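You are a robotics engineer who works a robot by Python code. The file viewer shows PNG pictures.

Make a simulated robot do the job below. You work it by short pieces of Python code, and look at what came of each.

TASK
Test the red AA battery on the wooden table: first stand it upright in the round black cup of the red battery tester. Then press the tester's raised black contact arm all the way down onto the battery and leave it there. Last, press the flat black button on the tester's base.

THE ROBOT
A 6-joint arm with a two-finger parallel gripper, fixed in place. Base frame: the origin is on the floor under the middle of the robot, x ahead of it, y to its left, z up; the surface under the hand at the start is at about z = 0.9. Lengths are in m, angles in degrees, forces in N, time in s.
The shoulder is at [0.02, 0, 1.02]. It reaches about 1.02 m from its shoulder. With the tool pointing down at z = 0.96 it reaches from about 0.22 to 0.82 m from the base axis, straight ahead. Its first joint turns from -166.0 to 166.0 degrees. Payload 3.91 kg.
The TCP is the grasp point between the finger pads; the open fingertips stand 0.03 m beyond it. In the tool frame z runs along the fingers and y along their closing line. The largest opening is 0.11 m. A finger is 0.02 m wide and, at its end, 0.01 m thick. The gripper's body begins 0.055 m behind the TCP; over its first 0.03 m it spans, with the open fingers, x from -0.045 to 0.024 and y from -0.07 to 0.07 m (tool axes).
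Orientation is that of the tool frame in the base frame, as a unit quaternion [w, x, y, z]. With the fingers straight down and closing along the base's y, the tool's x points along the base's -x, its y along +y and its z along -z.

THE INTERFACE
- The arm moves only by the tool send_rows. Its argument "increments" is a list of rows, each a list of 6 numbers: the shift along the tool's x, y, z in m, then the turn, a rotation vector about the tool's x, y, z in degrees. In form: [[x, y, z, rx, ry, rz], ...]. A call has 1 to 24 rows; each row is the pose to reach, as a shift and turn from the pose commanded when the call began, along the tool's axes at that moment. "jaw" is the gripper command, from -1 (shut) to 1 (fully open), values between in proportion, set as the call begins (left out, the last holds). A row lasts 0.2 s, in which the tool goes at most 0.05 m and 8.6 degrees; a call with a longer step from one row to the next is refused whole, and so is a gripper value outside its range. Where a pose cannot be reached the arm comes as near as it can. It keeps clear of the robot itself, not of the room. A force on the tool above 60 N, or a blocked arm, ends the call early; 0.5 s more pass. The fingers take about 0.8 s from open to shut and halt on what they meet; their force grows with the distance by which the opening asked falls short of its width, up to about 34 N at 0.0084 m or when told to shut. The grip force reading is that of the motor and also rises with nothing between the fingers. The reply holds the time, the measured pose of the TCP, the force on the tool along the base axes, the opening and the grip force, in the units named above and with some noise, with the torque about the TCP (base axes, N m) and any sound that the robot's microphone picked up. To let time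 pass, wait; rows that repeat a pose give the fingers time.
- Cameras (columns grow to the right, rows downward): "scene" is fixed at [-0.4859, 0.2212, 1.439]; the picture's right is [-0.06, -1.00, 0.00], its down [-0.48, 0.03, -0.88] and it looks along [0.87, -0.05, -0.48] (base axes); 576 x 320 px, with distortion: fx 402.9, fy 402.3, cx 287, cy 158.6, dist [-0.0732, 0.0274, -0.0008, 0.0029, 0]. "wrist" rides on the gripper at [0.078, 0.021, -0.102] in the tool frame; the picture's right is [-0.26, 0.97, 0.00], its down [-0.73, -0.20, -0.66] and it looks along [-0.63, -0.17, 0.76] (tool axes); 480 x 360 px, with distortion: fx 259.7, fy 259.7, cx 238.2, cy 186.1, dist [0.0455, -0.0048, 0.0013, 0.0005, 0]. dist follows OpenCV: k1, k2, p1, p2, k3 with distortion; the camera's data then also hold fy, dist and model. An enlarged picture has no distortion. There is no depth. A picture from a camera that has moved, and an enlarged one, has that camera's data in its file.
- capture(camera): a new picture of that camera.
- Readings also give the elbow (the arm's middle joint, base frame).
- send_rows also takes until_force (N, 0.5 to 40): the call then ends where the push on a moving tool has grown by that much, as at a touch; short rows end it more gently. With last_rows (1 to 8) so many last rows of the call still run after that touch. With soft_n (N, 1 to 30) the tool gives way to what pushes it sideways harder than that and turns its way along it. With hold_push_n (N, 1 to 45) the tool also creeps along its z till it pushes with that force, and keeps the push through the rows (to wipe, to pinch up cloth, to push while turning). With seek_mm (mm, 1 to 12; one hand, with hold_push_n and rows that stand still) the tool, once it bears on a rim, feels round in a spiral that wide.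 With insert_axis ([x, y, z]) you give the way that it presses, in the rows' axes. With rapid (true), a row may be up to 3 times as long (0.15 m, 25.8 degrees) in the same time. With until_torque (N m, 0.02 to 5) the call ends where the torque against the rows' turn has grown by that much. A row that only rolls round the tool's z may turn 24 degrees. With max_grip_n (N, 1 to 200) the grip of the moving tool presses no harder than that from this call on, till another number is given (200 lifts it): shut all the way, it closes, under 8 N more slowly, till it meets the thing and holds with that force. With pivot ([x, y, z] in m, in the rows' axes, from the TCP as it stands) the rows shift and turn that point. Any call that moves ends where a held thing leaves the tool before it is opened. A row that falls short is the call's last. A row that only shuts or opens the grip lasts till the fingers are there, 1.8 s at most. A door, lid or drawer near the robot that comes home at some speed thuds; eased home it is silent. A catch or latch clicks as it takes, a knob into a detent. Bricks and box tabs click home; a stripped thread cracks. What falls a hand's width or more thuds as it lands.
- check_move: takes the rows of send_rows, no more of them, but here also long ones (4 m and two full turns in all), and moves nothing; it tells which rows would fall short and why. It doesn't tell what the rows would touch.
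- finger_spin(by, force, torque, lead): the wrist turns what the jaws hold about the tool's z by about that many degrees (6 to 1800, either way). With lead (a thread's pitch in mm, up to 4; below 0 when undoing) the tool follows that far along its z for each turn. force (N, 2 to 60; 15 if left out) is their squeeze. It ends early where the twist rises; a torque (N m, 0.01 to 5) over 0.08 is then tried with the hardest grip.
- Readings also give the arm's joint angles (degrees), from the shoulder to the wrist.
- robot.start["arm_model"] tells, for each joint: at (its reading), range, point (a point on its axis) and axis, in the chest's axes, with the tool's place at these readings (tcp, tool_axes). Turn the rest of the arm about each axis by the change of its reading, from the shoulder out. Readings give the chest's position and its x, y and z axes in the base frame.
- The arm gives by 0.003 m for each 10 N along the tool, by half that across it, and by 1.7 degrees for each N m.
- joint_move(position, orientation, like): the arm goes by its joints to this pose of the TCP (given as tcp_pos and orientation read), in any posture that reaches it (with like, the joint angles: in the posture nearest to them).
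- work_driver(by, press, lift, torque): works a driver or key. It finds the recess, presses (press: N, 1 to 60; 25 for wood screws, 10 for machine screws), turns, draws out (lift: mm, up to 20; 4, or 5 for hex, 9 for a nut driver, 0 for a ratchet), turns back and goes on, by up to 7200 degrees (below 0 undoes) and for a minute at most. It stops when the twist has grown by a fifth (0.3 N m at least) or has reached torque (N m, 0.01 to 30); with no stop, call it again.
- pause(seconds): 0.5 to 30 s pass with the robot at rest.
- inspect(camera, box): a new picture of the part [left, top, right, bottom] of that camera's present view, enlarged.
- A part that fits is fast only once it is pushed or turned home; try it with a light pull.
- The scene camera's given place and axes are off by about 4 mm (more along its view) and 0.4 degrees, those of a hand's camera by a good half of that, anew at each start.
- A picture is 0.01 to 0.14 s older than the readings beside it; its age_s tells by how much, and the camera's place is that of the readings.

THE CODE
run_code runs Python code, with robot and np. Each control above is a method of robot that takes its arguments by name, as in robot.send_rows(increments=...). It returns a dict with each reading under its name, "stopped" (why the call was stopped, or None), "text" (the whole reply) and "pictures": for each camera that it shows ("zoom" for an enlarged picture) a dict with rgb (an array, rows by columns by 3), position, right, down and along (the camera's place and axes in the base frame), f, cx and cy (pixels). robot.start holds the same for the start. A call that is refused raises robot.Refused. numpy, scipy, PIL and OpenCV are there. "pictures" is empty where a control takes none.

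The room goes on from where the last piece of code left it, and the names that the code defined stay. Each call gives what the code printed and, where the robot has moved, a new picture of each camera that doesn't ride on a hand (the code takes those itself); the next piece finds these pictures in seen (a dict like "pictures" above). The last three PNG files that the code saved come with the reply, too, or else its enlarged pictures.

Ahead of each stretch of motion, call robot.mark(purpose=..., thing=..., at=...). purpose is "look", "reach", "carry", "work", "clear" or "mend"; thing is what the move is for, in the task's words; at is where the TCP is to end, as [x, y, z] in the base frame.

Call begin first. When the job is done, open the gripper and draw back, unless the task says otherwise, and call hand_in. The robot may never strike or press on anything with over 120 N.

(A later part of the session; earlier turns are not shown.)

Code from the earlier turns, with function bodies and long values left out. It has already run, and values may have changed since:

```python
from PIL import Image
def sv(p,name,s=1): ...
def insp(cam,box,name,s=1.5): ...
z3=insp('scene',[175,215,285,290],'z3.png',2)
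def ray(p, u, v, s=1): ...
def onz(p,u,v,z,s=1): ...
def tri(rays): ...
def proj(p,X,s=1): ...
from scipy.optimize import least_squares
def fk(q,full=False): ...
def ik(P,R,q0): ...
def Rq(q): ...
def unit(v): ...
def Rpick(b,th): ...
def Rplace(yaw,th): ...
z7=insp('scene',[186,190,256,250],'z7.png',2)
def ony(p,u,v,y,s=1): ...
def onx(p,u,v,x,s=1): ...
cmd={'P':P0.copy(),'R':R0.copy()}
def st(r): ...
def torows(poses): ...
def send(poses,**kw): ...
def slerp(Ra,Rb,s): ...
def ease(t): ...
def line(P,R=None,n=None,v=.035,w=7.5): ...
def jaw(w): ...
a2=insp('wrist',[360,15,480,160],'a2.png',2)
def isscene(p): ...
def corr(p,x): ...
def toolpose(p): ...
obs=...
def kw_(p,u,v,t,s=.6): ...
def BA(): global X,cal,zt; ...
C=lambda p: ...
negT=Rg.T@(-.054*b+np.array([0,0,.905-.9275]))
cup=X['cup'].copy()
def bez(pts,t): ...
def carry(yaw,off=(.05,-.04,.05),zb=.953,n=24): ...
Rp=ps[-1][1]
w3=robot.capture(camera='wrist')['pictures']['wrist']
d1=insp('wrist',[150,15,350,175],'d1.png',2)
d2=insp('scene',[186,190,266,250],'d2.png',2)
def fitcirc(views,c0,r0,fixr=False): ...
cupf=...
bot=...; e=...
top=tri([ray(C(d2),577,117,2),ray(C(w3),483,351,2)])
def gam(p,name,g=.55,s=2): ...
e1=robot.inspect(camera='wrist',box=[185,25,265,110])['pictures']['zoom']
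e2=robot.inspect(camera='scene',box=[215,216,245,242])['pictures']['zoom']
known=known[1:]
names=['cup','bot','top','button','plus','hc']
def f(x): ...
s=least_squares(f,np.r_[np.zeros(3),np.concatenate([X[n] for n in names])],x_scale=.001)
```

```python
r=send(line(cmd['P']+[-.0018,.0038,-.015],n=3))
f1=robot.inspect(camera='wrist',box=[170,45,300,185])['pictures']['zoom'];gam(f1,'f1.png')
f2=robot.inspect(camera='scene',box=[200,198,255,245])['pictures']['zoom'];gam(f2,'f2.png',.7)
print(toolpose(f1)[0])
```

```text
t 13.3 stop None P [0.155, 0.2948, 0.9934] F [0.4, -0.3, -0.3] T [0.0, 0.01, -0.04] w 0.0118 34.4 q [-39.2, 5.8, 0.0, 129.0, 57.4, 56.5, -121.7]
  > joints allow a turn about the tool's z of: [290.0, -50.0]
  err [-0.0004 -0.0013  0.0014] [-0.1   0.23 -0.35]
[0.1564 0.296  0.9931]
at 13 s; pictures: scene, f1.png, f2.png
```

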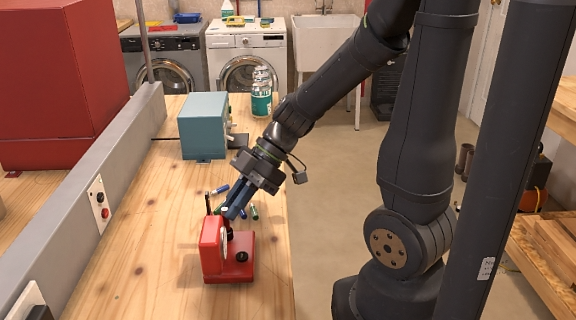

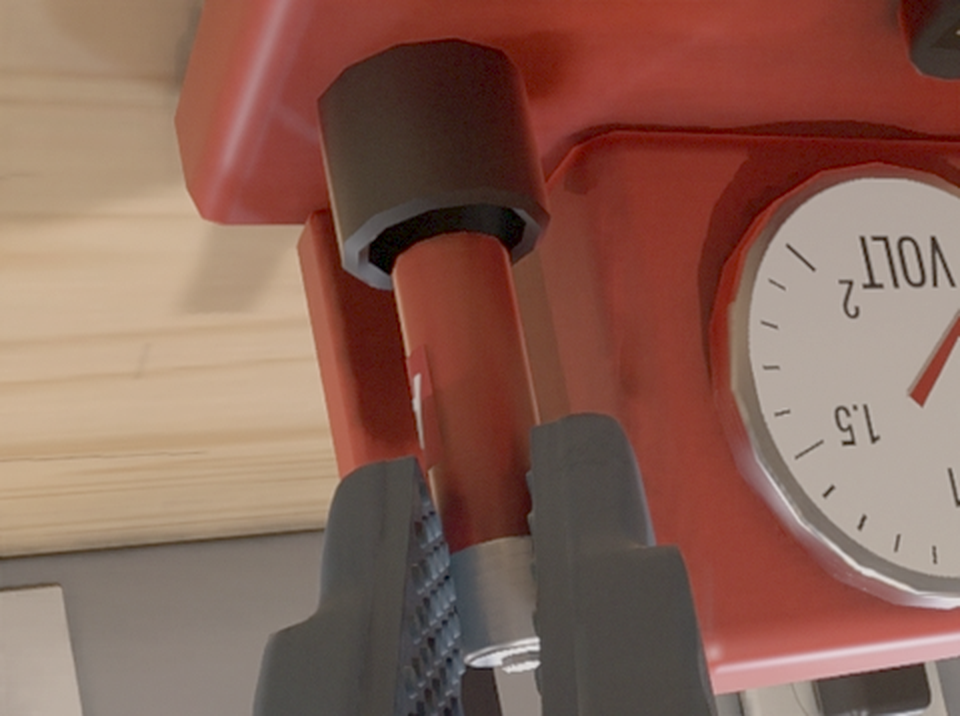

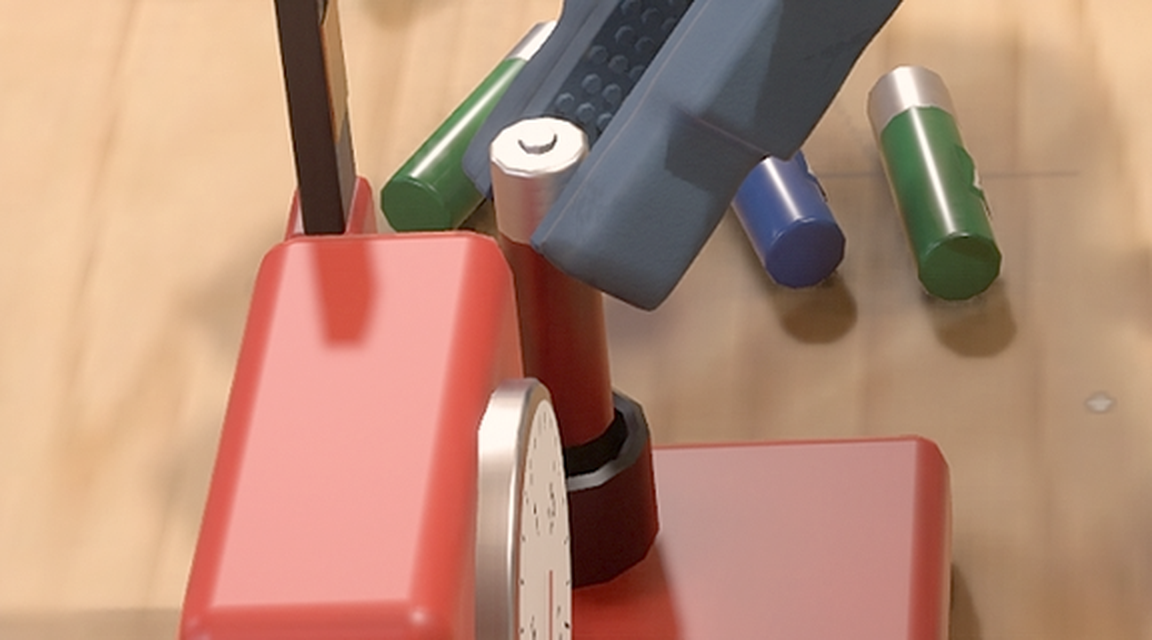

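```python
print(tri([ray(C(f1),450,262,2),ray(C(f2),567,418,2)]),tri([ray(C(f1),446,240,2),ray(C(e2),490,348,2)]))
r=send(line(cmd['P']+[-.0003,.0005,-.026],n=8),until_force=3)
g1=robot.inspect(camera='wrist',box=[170,60,300,200])['pictures']['zoom'];gam(g1,'g1.png')
g2=robot.inspect(camera='scene',box=[200,198,255,245])['pictures']['zoom'];gam(g2,'g2.png',.7)
print(toolpose(g1)[0])
```

```text
(array([0.1437, 0.3142, 0.9409]), [0.0002, 0.0002]) (array([0.1434, 0.3149, 0.9378]), [0.0002, 0.0002])
t 15.2 stop stopped in row 7: the force on the tool changed by as much as was asked; the commanded pose now lies on the row's line, as far along as the tool got P [0.1555, 0.2971, 0.9774] F [0.1, -0.6, 0.1] T [0.05, 0.01, -0.03] w 0.0118 34.3 q [-39.2, 8.4, 0.0, 129.8, 59.4, 54.6, -125.2]
  > joints allow a turn about the tool's z of: [290.0, -40.0]
  > stopped in row 7: the force on the tool changed by as much as was asked; the commanded pose now lies on the row's line, as far along as the tool got
  err [0.0004 0.0005 0.0114] [-0.18  0.23 -0.17]
[0.1557 0.2974 0.9762]
at 15 s; pictures: scene, g1.png, g2.png
```

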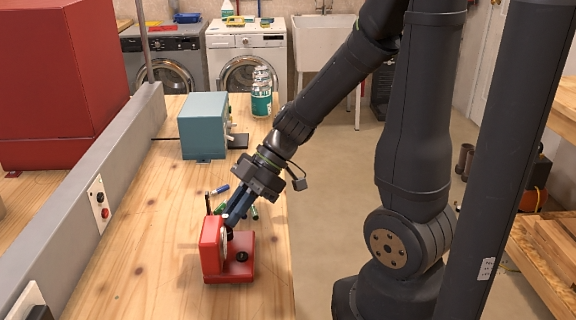

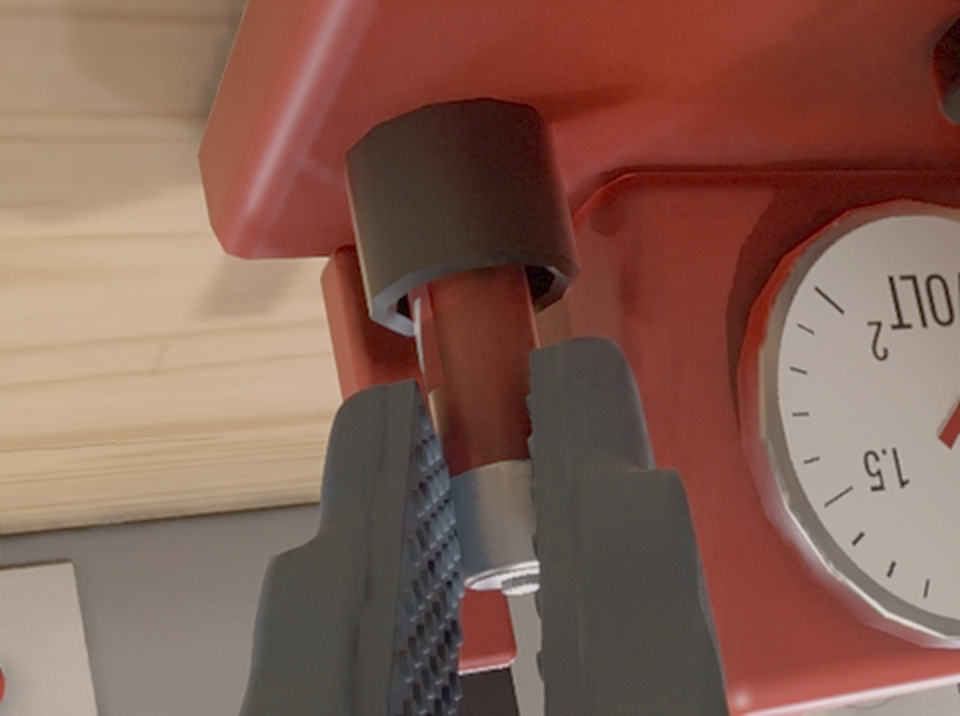

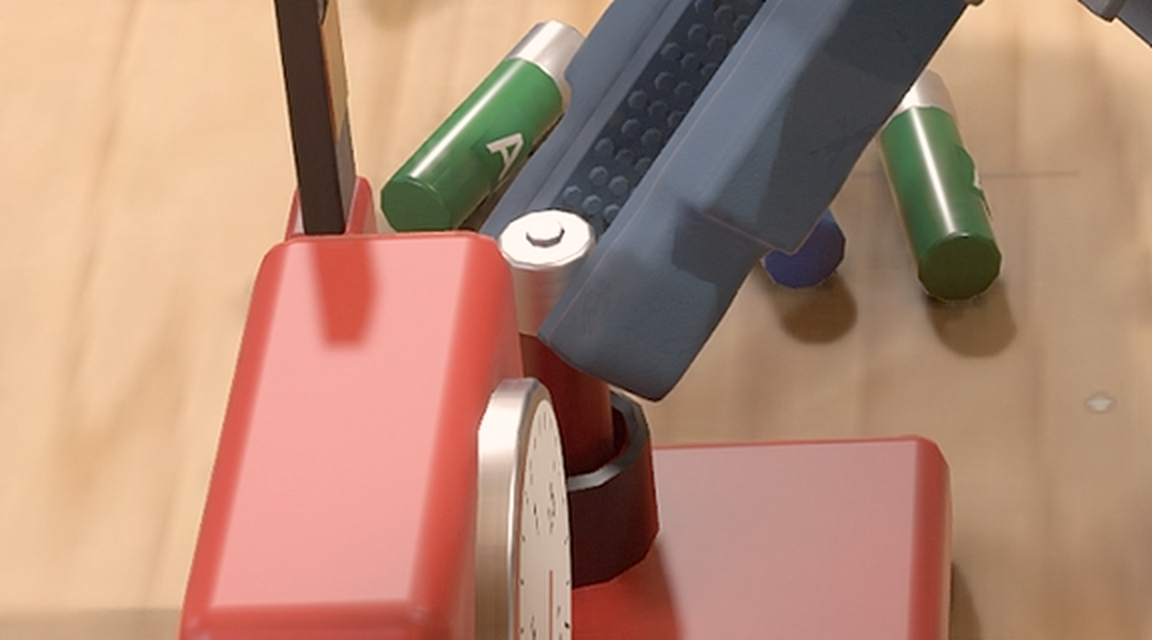

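```python
cA=onz(C(a2),855,398,.938,2);print(cA)
for z in (.917,.919,.921,.923,.925):
    print(z,[round(float(np.linalg.norm((onz(C(a2),u,v,z,2)-cA)[:2])),4) for u,v in [(787,390),(810,390),(835,405),(845,430),(843,452)]],
      [round(float(np.linalg.norm((onz(C(e1),u,v,z,2)-X['cup'])[:2])),4) for u,v in [(266,165),(310,106),(393,66),(487,57),(564,83)]])
print('top',tri([ray(C(g1),521,590,2),ray(C(g2),545,229,2)]),tri([ray(C(f1),521,666,2),ray(C(f2),537,138,2)]))
print('post top',onx(C(g1),514,665,.136,2),ony(C(g1),514,665,.338,2),ony(C(g1),470,668,.338,2))
for uv in [(414,11),(447,10),(406,50),(440,50),(432,265),(465,265)]: print('arm',uv,onx(C(z7),*uv,.149 if uv[1]<20 else .136,2))
g3=robot.capture(camera='wrist')['pictures']['wrist'];gam(g3,'g3.png',.7)
g4=robot.inspect(camera='scene',box=[195,188,225,220])['pictures']['zoom'];gam(g4,'g4.png',.6)
```

```text
[0.1449 0.3143 0.938 ]
0.917 [0.0097, 0.0108, 0.0113, 0.011, 0.0107] [0.0121, 0.0085, 0.0062, 0.0074, 0.0109]
0.919 [0.0088, 0.0096, 0.01, 0.0098, 0.0097] [0.0118, 0.01, 0.009, 0.0095, 0.0112]
0.921 [0.008, 0.0085, 0.0086, 0.0085, 0.0088] [0.0123, 0.012, 0.0118, 0.0119, 0.0122]
0.923 [0.0074, 0.0074, 0.0073, 0.0073, 0.0081] [0.0134, 0.0143, 0.0147, 0.0145, 0.0138]
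0.925 [0.007, 0.0064, 0.0059, 0.0062, 0.0074] [0.0151, 0.0168, 0.0175, 0.0172, 0.0158]
top (array([0.1448, 0.3147, 0.9735]), [0.0002, 0.0002]) (array([0.1446, 0.3147, 0.9899]), [0.0001, 0.0001])
post top [0.136  0.341  0.9799] [0.1373 0.338  0.9801] [0.1435 0.338  0.9796]
arm (414, 11) [0.149  0.3472 1.0271]
arm (447, 10) [0.149  0.3415 1.0271]
arm (406, 50) [0.136  0.3469 1.0276]
arm (440, 50) [0.136  0.3411 1.0274]
arm (432, 265) [0.136  0.3471 0.9814]
arm (465, 265) [0.136  0.3412 0.9812]
at 15 s; pictures: g3.png, g4.png
```

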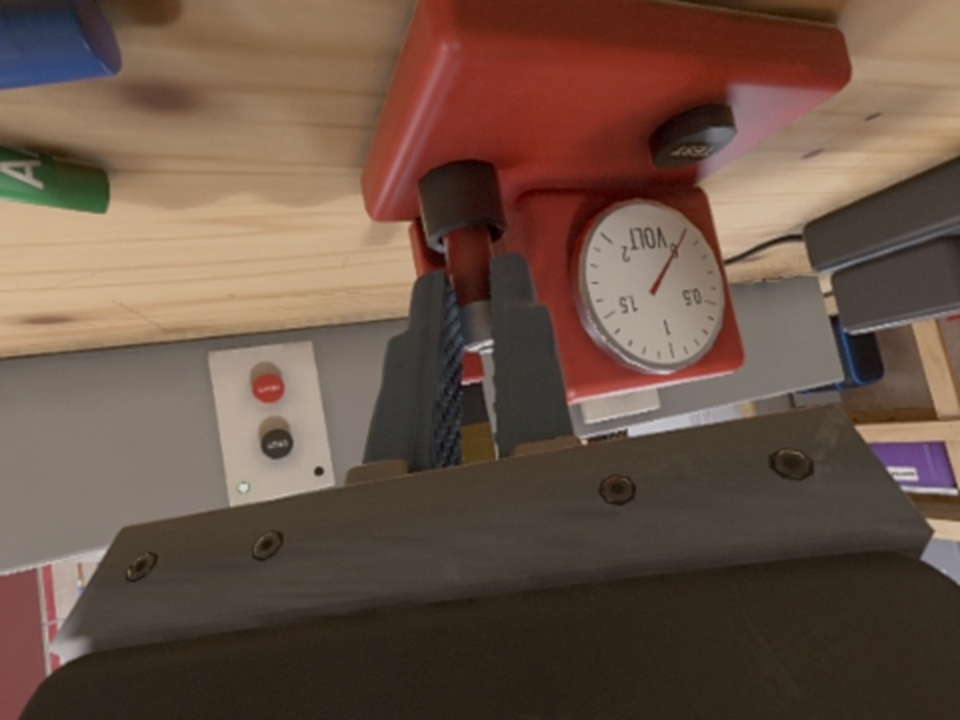

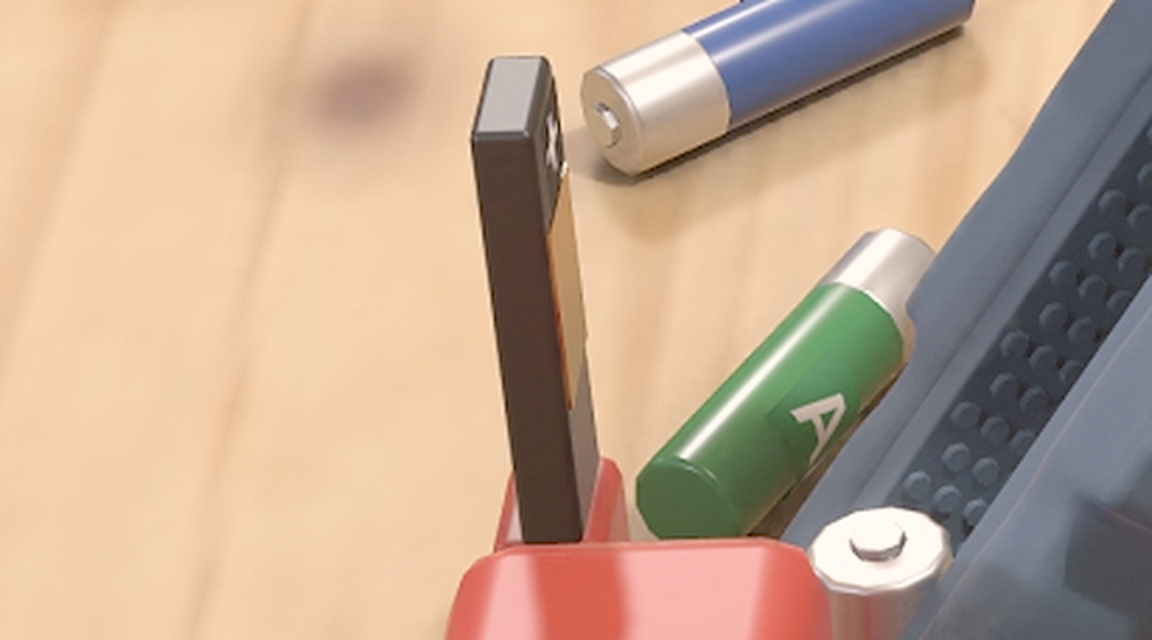

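```python
cmd['P']=np.array([.1554,.2968,.9765]);cmd['R']=Rp.copy()
Rd=Rplace(0,90)
tip0=cmd['P']+Rp[:,2]*.03; tip1=np.array([.1435,.362,1.043])
n=16;ps=[];q=r['joint angles']
for i in range(1,n+1):
    T=bez([tip0,tip0+[.01,-.018,.05],[.147,.300,1.075],tip1],ease(i/n));R=slerp(Rp,Rd,ease(np.clip((i-2)/13,0,1)));P=T-.03*R[:,2];ps.append((P,R))
    cs=np.array([T+R@[sx*.01,sy*.022,0] for sx in(-1,1) for sy in(-1,1)])
    q,e=ik(P,R,q);print(i,T,'ymax',cs[:,1].max().round(3),'zmin',cs[:,2].min().round(3),'xmin',cs[:,0].min().round(3),q.round(0))
extra=[(np.array([.1435,.362,1.044]),Rd),(np.array([.1435,.316,1.009]),Rd),(np.array([.1435,.31,1.04]),Rd),(np.array([.10,.283,1.03]),Rd),(np.array([.081,.283,1.0]),Rd),(np.array([.081,.283,.955]),Rd)]
print(robot.check_move(increments=torows(ps+extra))['text'])
```

```text
1 [0.1447 0.3129 0.9601] ymax 0.331 zmin 0.953 xmin 0.122 [ -39.    8.    0.  129.   59.   55. -125.]
2 [0.1458 0.3109 0.9669] ymax 0.329 zmin 0.96 xmin 0.124 [ -38.    7.    0.  129.   58.   56. -124.]
3 [0.1469 0.3087 0.9756] ymax 0.327 zmin 0.969 xmin 0.124 [ -39.    4.    0.  129.   55.   56. -118.]
4 [0.1479 0.3068 0.9857] ymax 0.324 zmin 0.979 xmin 0.125 [ -40.    2.    0.  128.   51.   56. -111.]
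5 [0.1486 0.3055 0.9968] ymax 0.323 zmin 0.99 xmin 0.126 [ -42.   -1.    0.  127.   46.   56. -102.]
6 [0.149  0.3051 1.0083] ymax 0.322 zmin 1.002 xmin 0.126 [-45.  -4.   0. 125.  40.  55. -91.]
7 [0.149  0.306  1.0196] ymax 0.322 zmin 1.014 xmin 0.126 [-48.  -5.   0. 123.  33.  56. -80.]
8 [0.1487 0.3083 1.0299] ymax 0.324 zmin 1.024 xmin 0.125 [-52.  -6.   0. 120.  27.  57. -69.]
9 [0.1482 0.3122 1.0386] ymax 0.327 zmin 1.034 xmin 0.125 [-56.  -6.   0. 118.  20.  59. -58.]
10 [0.1474 0.3176 1.0451] ymax 0.331 zmin 1.041 xmin 0.124 [-59.  -5.   0. 115.  15.  61. -48.]
11 [0.1466 0.3244 1.0493] ymax 0.337 zmin 1.046 xmin 0.124 [-63.  -3.   0. 112.  10.  63. -39.]
12 [0.1458 0.3323 1.051 ] ymax 0.344 zmin 1.049 xmin 0.123 [-66.  -1.   0. 110.   6.  66. -32.]
13 [0.145  0.3407 1.0506] ymax 0.352 zmin 1.049 xmin 0.122 [-68.   1.   0. 107.   3.  68. -26.]
14 [0.1443 0.3489 1.0486] ymax 0.359 zmin 1.048 xmin 0.122 [-70.   3.   0. 105.   1.  70. -22.]
15 [0.1438 0.3563 1.0457] ymax 0.366 zmin 1.046 xmin 0.122 [-71.   5.   0. 104.  -0.  71. -19.]
16 [0.1435 0.362  1.043 ] ymax 0.372 zmin 1.043 xmin 0.122 [-71.   6.   0. 103.  -0.  70. -19.]
would fall short: row 6, 7, 8, 9, 10, 11, 12, 13, 14, 15, 16, 17, 18, 19, 20, 21, 22 (row 6: the arm would meet the robot's body; short by 0.005 m and 2.0 degrees; another posture of the arm reaches the last pose)
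at 15 s; pictures: scene
```

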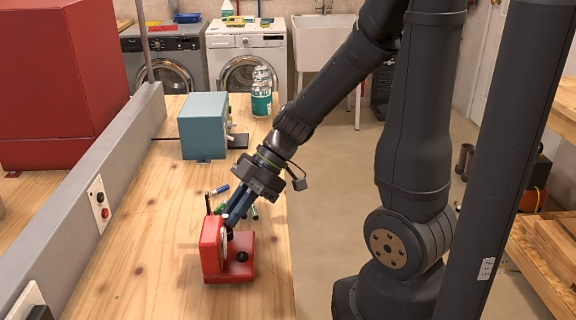

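```python
def ok(poses): return robot.check_move(increments=torows(poses))['text']
via=(np.array([.2,.38,1.1]),Rd)
for q1 in (-40,-50,-60,-70,-78,-85):
    res=[]
    for q2 in (2,0,-2,-4,-6,-9,-12,-15):
        P,R=fk([q1,q2,0,115,0,65-q2,-90-q1]);res.append((q2,ok([via,(P,R)]).startswith('every')))
    print(q1,res)
for P,R in extra: print(P,ik(P,R,q)[0].round(1),ok([via,(P,R)]))
```

```text
-40 [(2, True), (0, True), (-2, True), (-4, False), (-6, False), (-9, False), (-12, False), (-15, False)]
-50 [(2, True), (0, True), (-2, True), (-4, False), (-6, False), (-9, False), (-12, False), (-15, True)]
-60 [(2, True), (0, True), (-2, True), (-4, True), (-6, True), (-9, True), (-12, True), (-15, True)]
-70 [(2, True), (0, True), (-2, True), (-4, True), (-6, True), (-9, True), (-12, True), (-15, True)]
-78 [(2, True), (0, True), (-2, True), (-4, True), (-6, True), (-9, True), (-12, True), (-15, True)]
-85 [(2, True), (0, True), (-2, True), (-4, True), (-6, True), (-9, True), (-12, True), (-15, True)]
[0.1435 0.362  1.044 ] [-71.2   8.1   0.  106.   -0.   65.9 -18.8] every row is in reach
[0.1435 0.316  1.009 ] [-68.7   5.2   0.  114.9  -0.   59.8 -21.3] every row is in reach
[0.1435 0.31   1.04  ] [-68.3   1.8   0.  113.1  -0.   65.1 -21.7] every row is in reach
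[0.1   0.283 1.03 ] [-74.2  -3.    0.  119.1  -0.   63.9 -15.8] every row is in reach
[0.081 0.283 1.   ] [-77.8  -0.8   0.  122.3  -0.   58.5 -12.2] every row is in reach
[0.081 0.283 0.955] [-77.8   4.5   0.  125.7  -0.   49.8 -12.2] every row is in reach
at 15 s; pictures: scene
```

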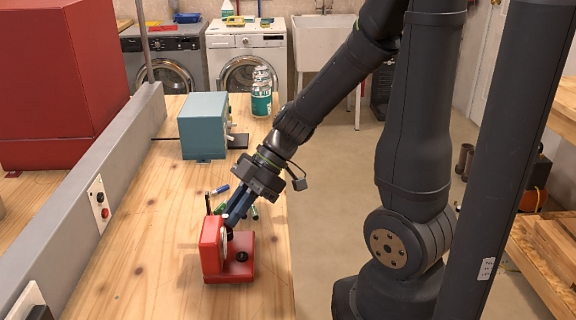

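```python
n=16;ps=[];q=r['joint angles']
for i in range(1,n+1):
    T=bez([tip0,tip0+[.016,-.014,.05],[.19,.325,1.065],tip1],ease(i/n));R=slerp(Rp,Rd,ease(np.clip((i-2)/13,0,1)));P=T-.03*R[:,2];ps.append((P,R))
    cs=np.array([T+R@[sx*.01,sy*.022,0] for sx in(-1,1) for sy in(-1,1)])
    q,e=ik(P,R,q);print(i,T,'side',((T-tip0)@Rp[:,1]).round(4),'ymax',cs[:,1].max().round(3),'zmin',cs[:,2].min().round(3),'xmin',cs[:,0].min().round(3),q.round(0))
t=ok(ps+extra);print(t)
```

```text
1 [0.1454 0.3134 0.9601] side -0.0006 ymax 0.331 zmin 0.953 xmin 0.123 [ -39.    8.    0.  129.   59.   55. -125.]
2 [0.1477 0.3121 0.9668] side -0.0018 ymax 0.33 zmin 0.96 xmin 0.125 [ -38.    7.    0.  129.   58.   56. -124.]
3 [0.1506 0.311  0.9751] side -0.0037 ymax 0.329 zmin 0.968 xmin 0.128 [ -39.    5.    0.  128.   55.   56. -118.]
4 [0.1541 0.3106 0.9848] side -0.0064 ymax 0.328 zmin 0.978 xmin 0.131 [ -40.    3.    0.  127.   51.   56. -111.]
5 [0.1578 0.3111 0.9953] side -0.0098 ymax 0.328 zmin 0.988 xmin 0.135 [ -42.    1.    0.  125.   46.   55. -102.]
6 [0.1615 0.3126 1.006 ] side -0.0137 ymax 0.329 zmin 1.0 xmin 0.138 [-44.  -1.   0. 123.  40.  55. -92.]
7 [0.1647 0.3153 1.0165] side -0.0179 ymax 0.332 zmin 1.01 xmin 0.141 [-47.  -2.   0. 121.  34.  56. -82.]
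8 [0.1671 0.3192 1.0261] side -0.022 ymax 0.335 zmin 1.021 xmin 0.144 [-50.  -3.   0. 118.  27.  57. -71.]
9 [0.1683 0.324  1.0343] side -0.0256 ymax 0.339 zmin 1.03 xmin 0.145 [-54.  -3.   0. 116.  21.  58. -60.]
10 [0.1679 0.3297 1.0407] side -0.0284 ymax 0.343 zmin 1.037 xmin 0.145 [-57.  -2.   0. 113.  15.  60. -50.]
11 [0.166  0.3358 1.045 ] side -0.0301 ymax 0.349 zmin 1.042 xmin 0.143 [-61.  -0.   0. 110.  10.  63. -41.]
12 [0.1626 0.3421 1.0473] side -0.0307 ymax 0.354 zmin 1.045 xmin 0.14 [-64.   1.   0. 108.   6.  65. -34.]
13 [0.158  0.3482 1.0476] side -0.0302 ymax 0.359 zmin 1.046 xmin 0.135 [-67.   3.   0. 106.   3.  68. -28.]
14 [0.1528 0.3538 1.0466] side -0.0289 ymax 0.364 zmin 1.046 xmin 0.131 [-69.   5.   0. 105.   1.  69. -23.]
15 [0.1477 0.3585 1.0449] side -0.0272 ymax 0.369 zmin 1.045 xmin 0.126 [-70.   6.   0. 103.  -0.  71. -20.]
16 [0.1435 0.362  1.043 ] side -0.0255 ymax 0.372 zmin 1.043 xmin 0.122 [-71.   6.   0. 103.  -0.  70. -19.]
would fall short: row 8, 9, 10, 11, 12, 13, 14, 15, 16, 17, 18, 19, 20, 21, 22 (row 8: the arm would meet the robot's body; short by 0.012 m and 5.0 degrees; another posture of the arm reaches the last pose)
at 15 s; pictures: scene
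```

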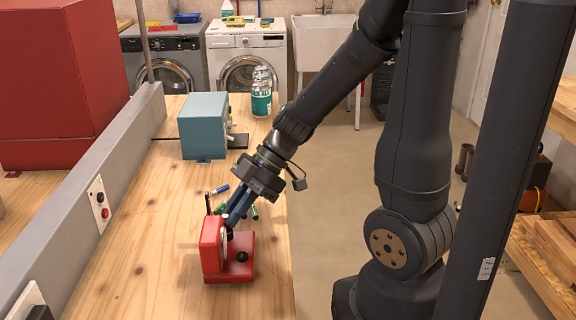

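```python
n=16;ps=[];q=r['joint angles'];tip1=np.array([.15,.366,1.04]);good=True
for i in range(1,n+1):
    T=bez([tip0,tip0+[.006,-.011,.045],[.19,.32,1.02],[.205,.36,1.04],tip1],ease(i/n));R=slerp(Rp,Rd,ease(np.clip((i-2)/13,0,1)));P=T-.03*R[:,2];ps.append((P,R))
    cs=np.array([T+R@[sx*.01,sy*.022,0] for sx in(-1,1) for sy in(-1,1)])
    side=(T-tip0)@Rp[:,1]
    if cs[:,2].min()<.974 and abs(side)>.004: good=False
    if cs[:,2].min()<1.032 and cs[:,1].max()>.336 and cs[:,0].min()<.155 and cs[:,1].min()<.352: good=False
    q,e=ik(P,R,q);print(i,T,'side',side.round(4),'ymax',cs[:,1].max().round(3),'zmin',cs[:,2].min().round(3),'xmin',cs[:,0].min().round(3),q.round(0))
t=ok(ps+extra);print(t,good)
if good and t.startswith('every'):
    robot.mark(purpose='clear',thing='red AA battery',at=list(map(float,ps[-1][0])))
    r=send([(cmd['P'],cmd['R'])],jaw=jaw(.025))
    r=send(ps)
    h1=robot.capture(camera='wrist')['pictures']['wrist'];gam(h1,'h1.png',.7)
    h2=robot.inspect(camera='scene',box=[180,170,280,250])['pictures']['zoom'];gam(h2,'h2.png',.8)
```

```text
1 [0.1448 0.3134 0.9609] side -0.0001 ymax 0.331 zmin 0.954 xmin 0.123 [ -39.    8.    0.  129.   59.   55. -125.]
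2 [0.1467 0.3122 0.9681] side -0.0011 ymax 0.33 zmin 0.961 xmin 0.124 [ -39.    7.    0.  129.   58.   56. -123.]
3 [0.1499 0.3116 0.9764] side -0.0035 ymax 0.329 zmin 0.969 xmin 0.127 [ -39.    5.    0.  128.   55.   56. -118.]
4 [0.1545 0.3121 0.9851] side -0.0075 ymax 0.33 zmin 0.978 xmin 0.132 [ -40.    3.    0.  127.   51.   56. -111.]
5 [0.1602 0.3139 0.9939] side -0.0133 ymax 0.331 zmin 0.987 xmin 0.137 [ -42.    1.    0.  125.   46.   55. -103.]
6 [0.1666 0.3173 1.0023] side -0.0205 ymax 0.334 zmin 0.996 xmin 0.143 [-44.   0.   0. 123.  41.  55. -93.]
7 [0.1729 0.3222 1.0102] side -0.0285 ymax 0.339 zmin 1.004 xmin 0.149 [-47.  -0.   0. 120.  34.  55. -83.]
8 [0.1783 0.3284 1.0173] side -0.0365 ymax 0.344 zmin 1.012 xmin 0.155 [-50.  -0.   0. 117.  28.  55. -72.]
9 [0.1821 0.3354 1.0235] side -0.0434 ymax 0.35 zmin 1.019 xmin 0.159 [-53.   1.   0. 114.  21.  56. -62.]
10 [0.1835 0.3426 1.0287] side -0.0485 ymax 0.356 zmin 1.025 xmin 0.16 [-56.   2.   0. 111.  16.  58. -52.]
11 [0.1822 0.3494 1.0329] side -0.0511 ymax 0.362 zmin 1.03 xmin 0.159 [-60.   3.   0. 109.  10.  61. -43.]
12 [0.1782 0.3553 1.036 ] side -0.051 ymax 0.367 zmin 1.034 xmin 0.155 [-63.   5.   0. 107.   6.  64. -35.]
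13 [0.1719 0.3599 1.0381] side -0.0482 ymax 0.371 zmin 1.037 xmin 0.149 [-65.   6.   0. 105.   3.  66. -29.]
14 [0.1643 0.3631 1.0393] side -0.0436 ymax 0.374 zmin 1.039 xmin 0.142 [-68.   7.   0. 103.   1.  68. -24.]
15 [0.1566 0.365  1.0399] side -0.0381 ymax 0.375 zmin 1.04 xmin 0.135 [-69.   7.   0. 103.  -0.  70. -21.]
16 [0.15  0.366 1.04 ] side -0.0332 ymax 0.376 zmin 1.04 xmin 0.128 [-70.   7.   0. 103.  -0.  70. -20.]
every row is in reach False
at 15 s; pictures: scene
```

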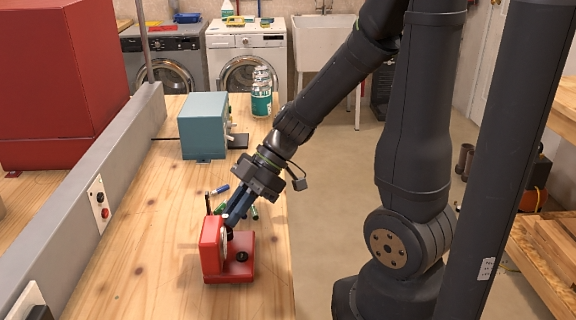

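```python
def cloud(w):
    pts=[]
    for z in np.linspace(.03,-.055,18):
        th=.01 if z>.006 else .016
        for x in (-.01,0,.01):
            for y in (w/2,w/2+th): pts+= [[x,y,z],[x,-y,z]]
    for x in np.linspace(-.045,.024,8):
        for y in np.linspace(-.07,.07,15): pts.append([x,y,-.055])
    return np.array(pts)
def dbox(p,lo,hi): return np.linalg.norm(np.maximum(0,np.maximum(np.array(lo)-p,p-np.array(hi))),axis=1).min()
def dbat(p): return np.hypot(np.maximum(0,np.hypot(p[:,0]-.1438,p[:,1]-.3146)-.007),np.maximum(0,p[:,2]-.9735)).min()
D=[]
for P,R in ps:
    p=P+cloud(.025)@R.T;D.append([dbox(p,[.135,.338,.92],[.15,.35,1.028]),dbox(p,[.037,.314,.92],[.12,.35,.993]),dbat(p)])
D=np.array(D);print(D.T)
if D.min()>.0025:
    robot.mark(purpose='clear',thing='red AA battery',at=list(map(float,ps[-1][0])))
    r=send([(cmd['P'],cmd['R'])],jaw=jaw(.025))
    r=send(ps)
    h1=robot.capture(camera='wrist')['pictures']['wrist'];gam(h1,'h1.png',.7)
    h2=robot.inspect(camera='scene',box=[180,170,280,250])['pictures']['zoom'];gam(h2,'h2.png',.8)
```

```text
[[0.0118 0.0135 0.0152 0.0175 0.021  0.0183 0.0147 0.009  0.0082 0.0107
  0.0116 0.01   0.0098 0.0115 0.0129 0.0134]
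 [0.0073 0.0091 0.0106 0.013  0.0187 0.0278 0.0369 0.045  0.0511 0.0551
  0.0567 0.0561 0.0539 0.0513 0.0492 0.048 ]
 [0.0054 0.0049 0.0047 0.0103 0.0174 0.0257 0.0338 0.0418 0.0495 0.0563
  0.062  0.0666 0.07   0.0727 0.0743 0.0751]]
t 15.9 stop None P [0.1557, 0.2972, 0.9773] F [0.4, 0.3, -0.6] T [-0.03, 0.02, -0.01] w 0.025 0.0 q [-39.2, 8.6, 0.0, 129.6, 59.2, 55.0, -125.5]
  > mean force: [-0.27, -0.04, 0.23]
  > joints allow a turn about the tool's z of: [290.0, -40.0]
  err [0.0003 0.0004 0.0008] [-0.21  0.2   0.1 ]
t 19.5 stop None P [0.1515, 0.365, 1.0701] F [-0.6, 0.9, 0.4] T [0.05, 0.01, 0.03] w 0.025 0.0 q [-70.2, 7.1, 0.0, 103.0, 0.3, 69.9, -20.0]
  > joints allow a turn about the tool's z of: [190.0, -150.0]
  err [ 0.0015 -0.001   0.0001] [0.24 0.08 0.16]
at 20 s; pictures: scene, h1.png, h2.png
```

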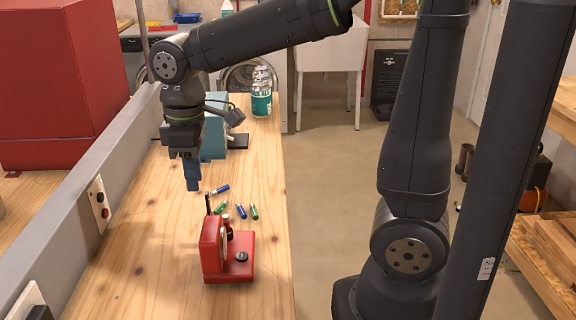

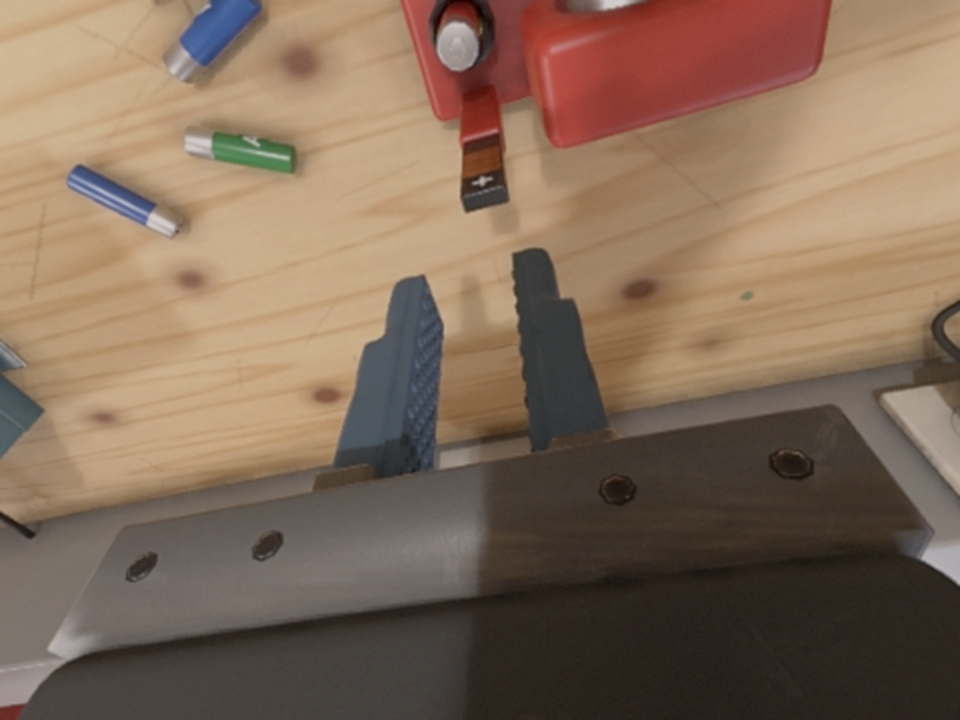

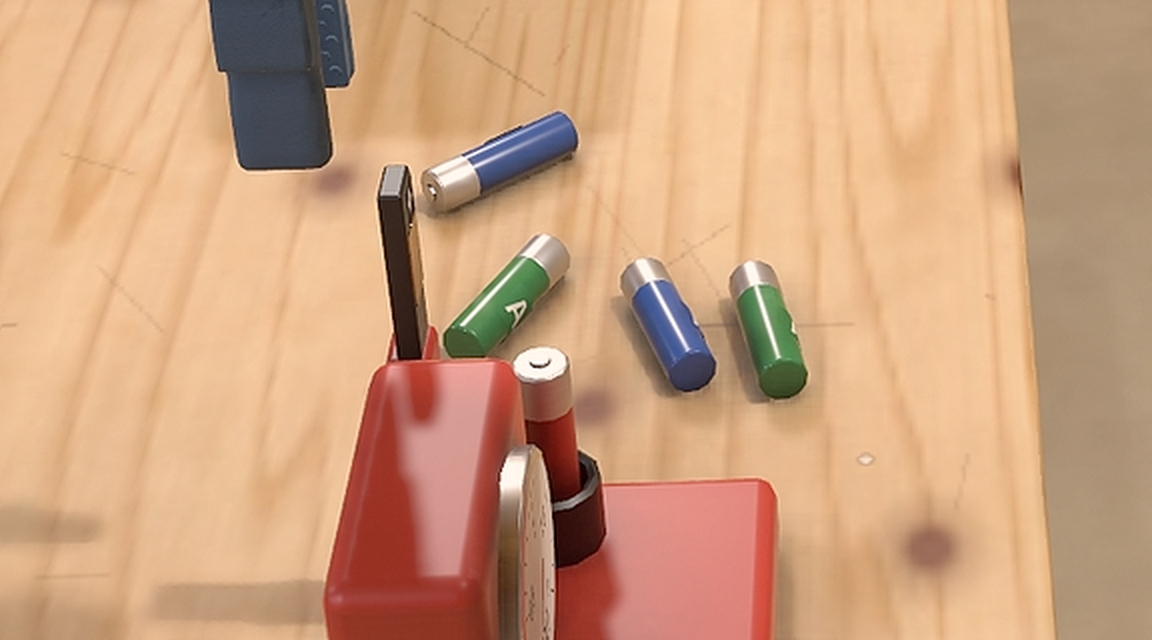

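```python
at,e=tri([ray(C(h1),486,201,2),ray(C(h2),393,180,2)]);print('arm top',at,e)
print('plus',tri([ray(C(h1),483,182,2),ray(C(d2),397,62,2)]))
print('bat top',tri([ray(C(h1),459,47,2),ray(C(h2),540,358,2)]))
print(toolpose(h1)[0])
xa=float(np.clip(at[0],.141,.145))
Pb=np.array([xa,.361,1.014+.03])
robot.mark(purpose='reach',thing="tester's black contact arm",at=list(map(float,Pb)))
r=send(line(Pb,n=4),jaw=-1)
h3=robot.inspect(camera='scene',box=[180,170,280,250])['pictures']['zoom'];gam(h3,'h3.png',.8)
h4=robot.inspect(camera='wrist',box=[150,0,350,190])['pictures']['zoom'];gam(h4,'h4.png',.7)
```

```text
arm top [0.1414 0.3444 1.0286] [0.0005, 0.0005]
plus (array([0.1414, 0.3414, 1.0215]), [0.0008, 0.0008])
bat top (array([0.1419, 0.315 , 0.9756]), [0.0007, 0.0007])
[0.1505 0.3663 1.0699]
t 20.7 stop None P [0.1408, 0.3595, 1.0444] F [0.7, -0.5, -0.2] T [-0.01, 0.0, -0.01] w 0.0001 26.5 q [-71.2, 7.8, 0.0, 106.3, 0.3, 65.8, -19.1]
  > joints allow a turn about the tool's z of: [190.0, -150.0]
  err [-0.0006 -0.0015  0.0004] [0.24 0.08 0.16]
at 21 s; pictures: scene, h3.png, h4.png
```

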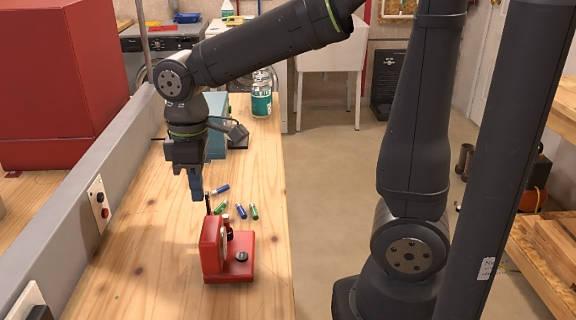

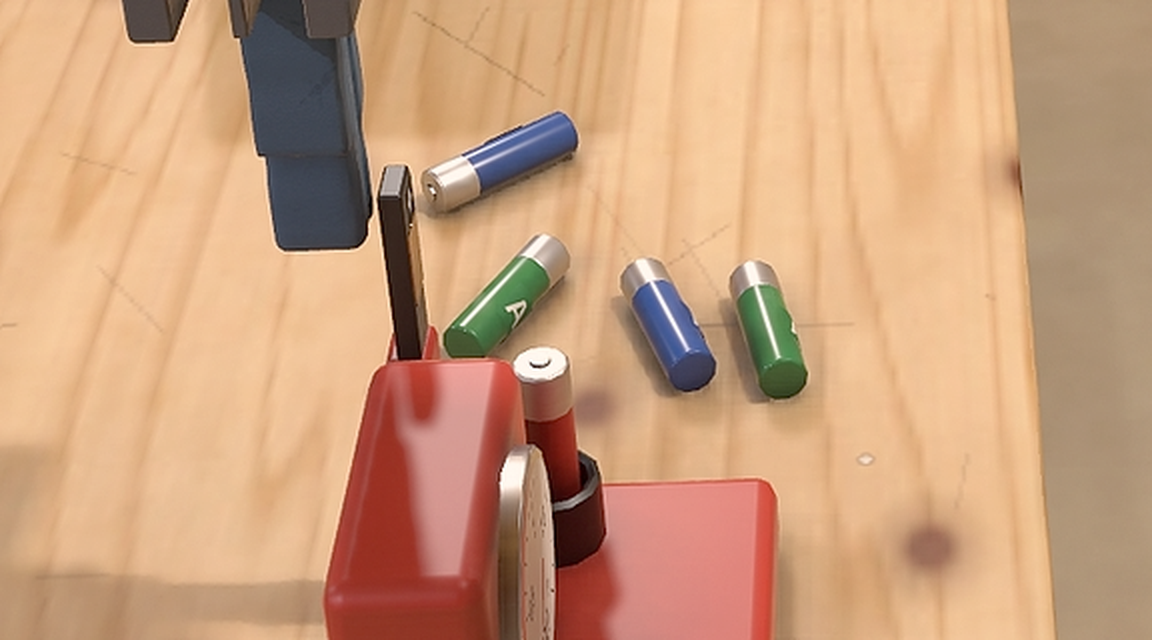

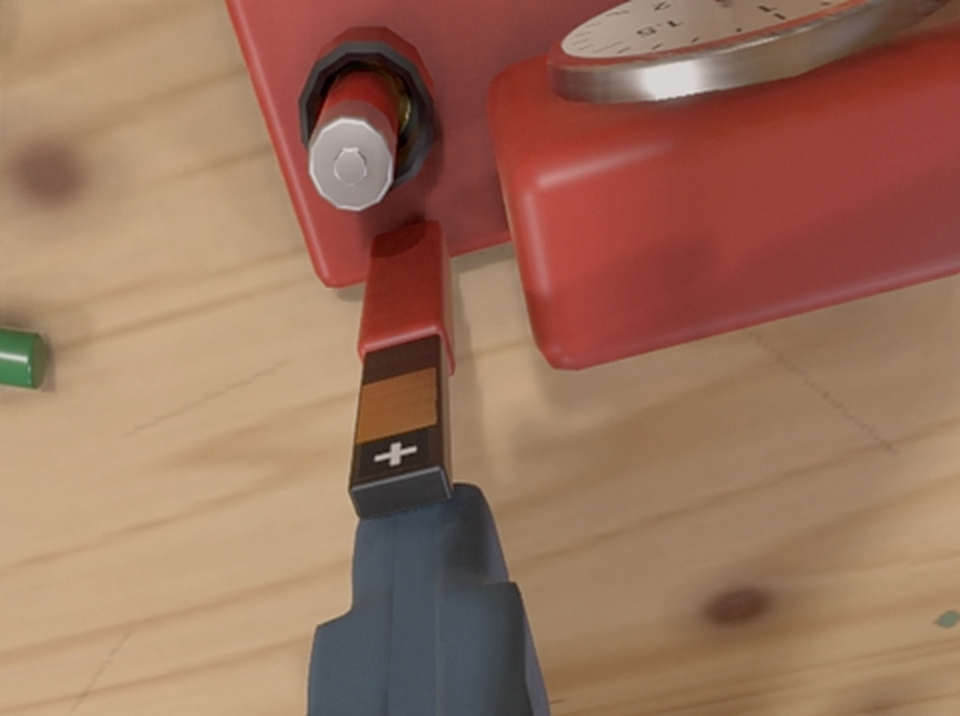

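```python
def arcP(phi,rho=.038):
    s,c=np.sin(np.radians(phi)),np.cos(np.radians(phi))
    return np.array([.1425,.344-rho*s+.003*c+.0095,.977+rho*c+.003*s+.03])
ps=[(arcP(p),Rd) for p in np.linspace(2,96,15)]
print(ok(ps))
robot.mark(purpose='work',thing="tester's black contact arm",at=list(map(float,arcP(90))))
r=send(ps,until_force=5)
i1=robot.inspect(camera='scene',box=[190,190,270,250])['pictures']['zoom'];gam(i1,'i1.png',.7)
i2=robot.inspect(camera='wrist',box=[150,20,390,200])['pictures']['zoom'];gam(i2,'i2.png',.7)
```

```text
every row is in reach
t 24.5 stop stopped in row 15: the force on the tool changed by as much as was asked; the commanded pose now lies on the row's line, as far along as the tool got P [0.1424, 0.3143, 1.0108] F [-0.6, 0.4, 2.2] T [-0.01, 0.03, 0.0] w 0.0001 26.0 q [-68.6, 4.8, 0.0, 115.1, 0.3, 60.2, -21.7]
  > joints allow a turn about the tool's z of: [190.0, -150.0]
  > stopped in row 15: the force on the tool changed by as much as was asked; the commanded pose now lies on the row's line, as far along as the tool got
  err [-0.0001 -0.0011  0.0048] [0.16 0.16 0.16]
at 24 s; pictures: scene, i1.png, i2.png
```

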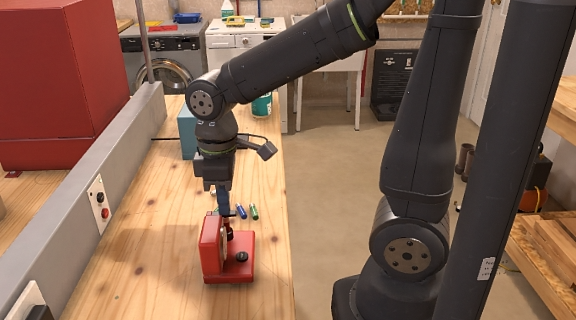

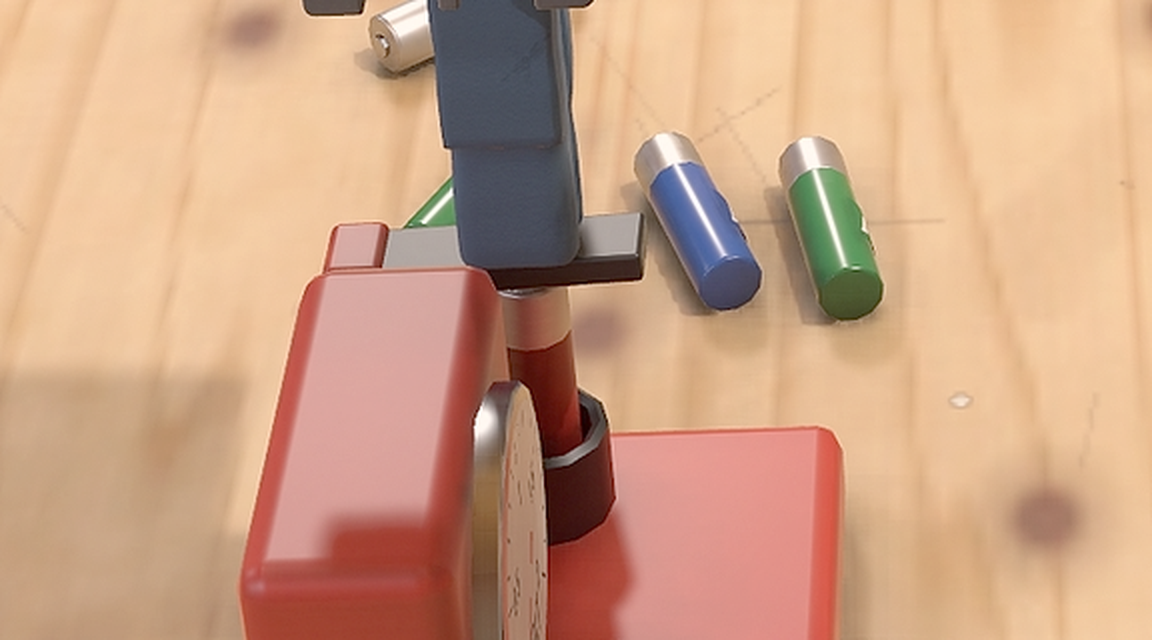

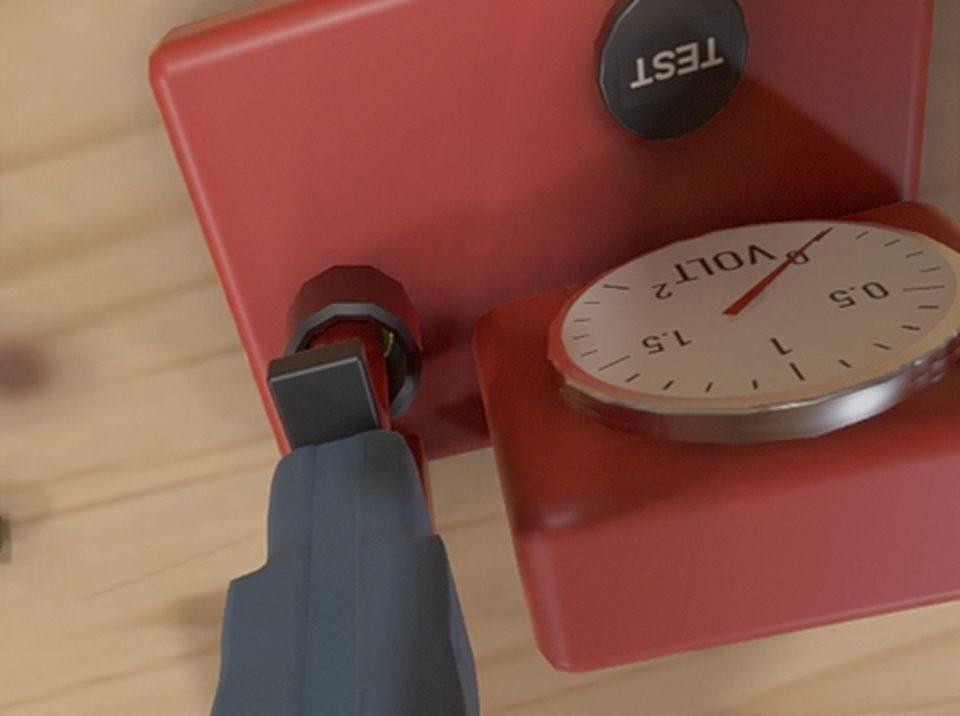

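```python
i3=robot.inspect(camera='scene',box=[210,207,240,224])['pictures']['zoom'];gam(i3,'i3.png',.6)
print(tri([ray(C(i2),673,62,2),ray(C(z3),679,339,2)]),tri([ray(C(i2),673,62,2),ray(C(d1),846,66,2)]))
for uv in [(391,229),(640,213)]: print(onx(C(i1),*uv,.149,2))
for uv in [(502,287),(643,278)]: print(onx(C(i1),*uv,.135,2))
```

```text
(array([0.082 , 0.2826, 0.9271]), [0.0003, 0.0003]) (array([0.0828, 0.2819, 0.9298]), [0.0005, 0.0005])
[0.149  0.3391 0.9795]
[0.149  0.294  0.9812]
[0.135  0.3181 0.9762]
[0.135  0.2929 0.9771]
at 24 s; pictures: i3.png
```

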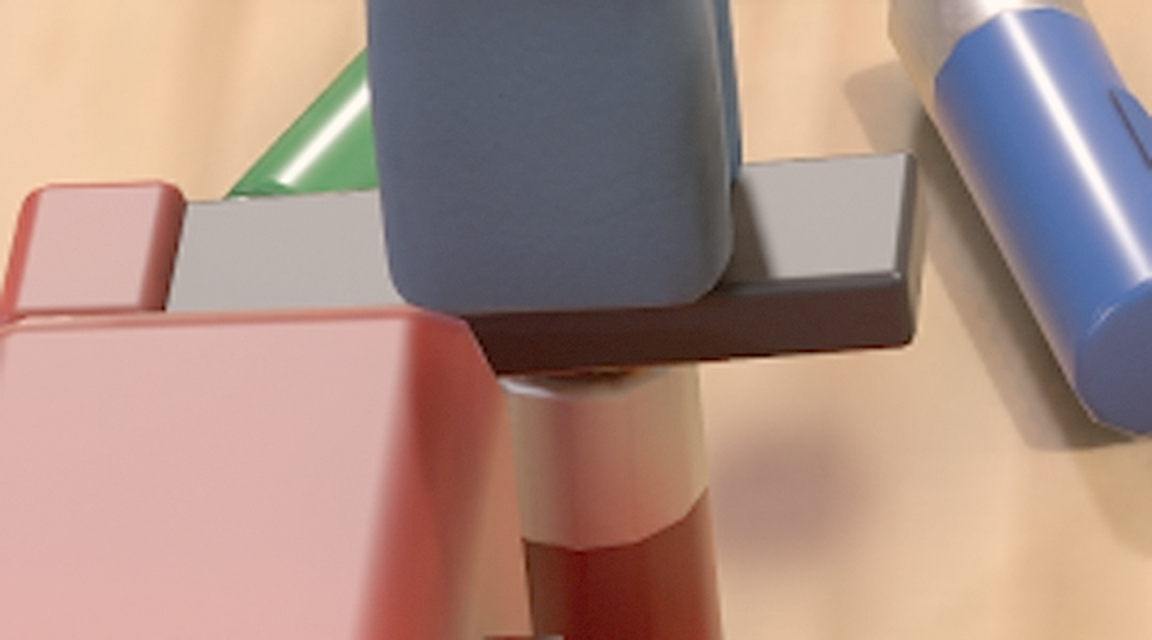

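```python
cmd['R']=Rd.copy();cmd['P']=np.array([.1425,.3153,1.0102])
r=send(line(cmd['P']+[0,0,-.002],n=2),until_force=8)
i4=robot.inspect(camera='scene',box=[210,207,240,224])['pictures']['zoom'];gam(i4,'i4.png',.6)
```

```text
t 25.2 stop None P [0.142, 0.3158, 1.0115] F [-1.3, -1.0, 5.4] T [-0.06, -0.03, -0.03] w 0.0001 27.0 q [-68.7, 4.9, 0.0, 115.0, 0.3, 60.1, -21.6]
  > joints allow a turn about the tool's z of: [190.0, -150.0]
  err [-0.0005  0.0005  0.0033] [0.08 0.08 0.16]
at 25 s; pictures: scene, i4.png
```

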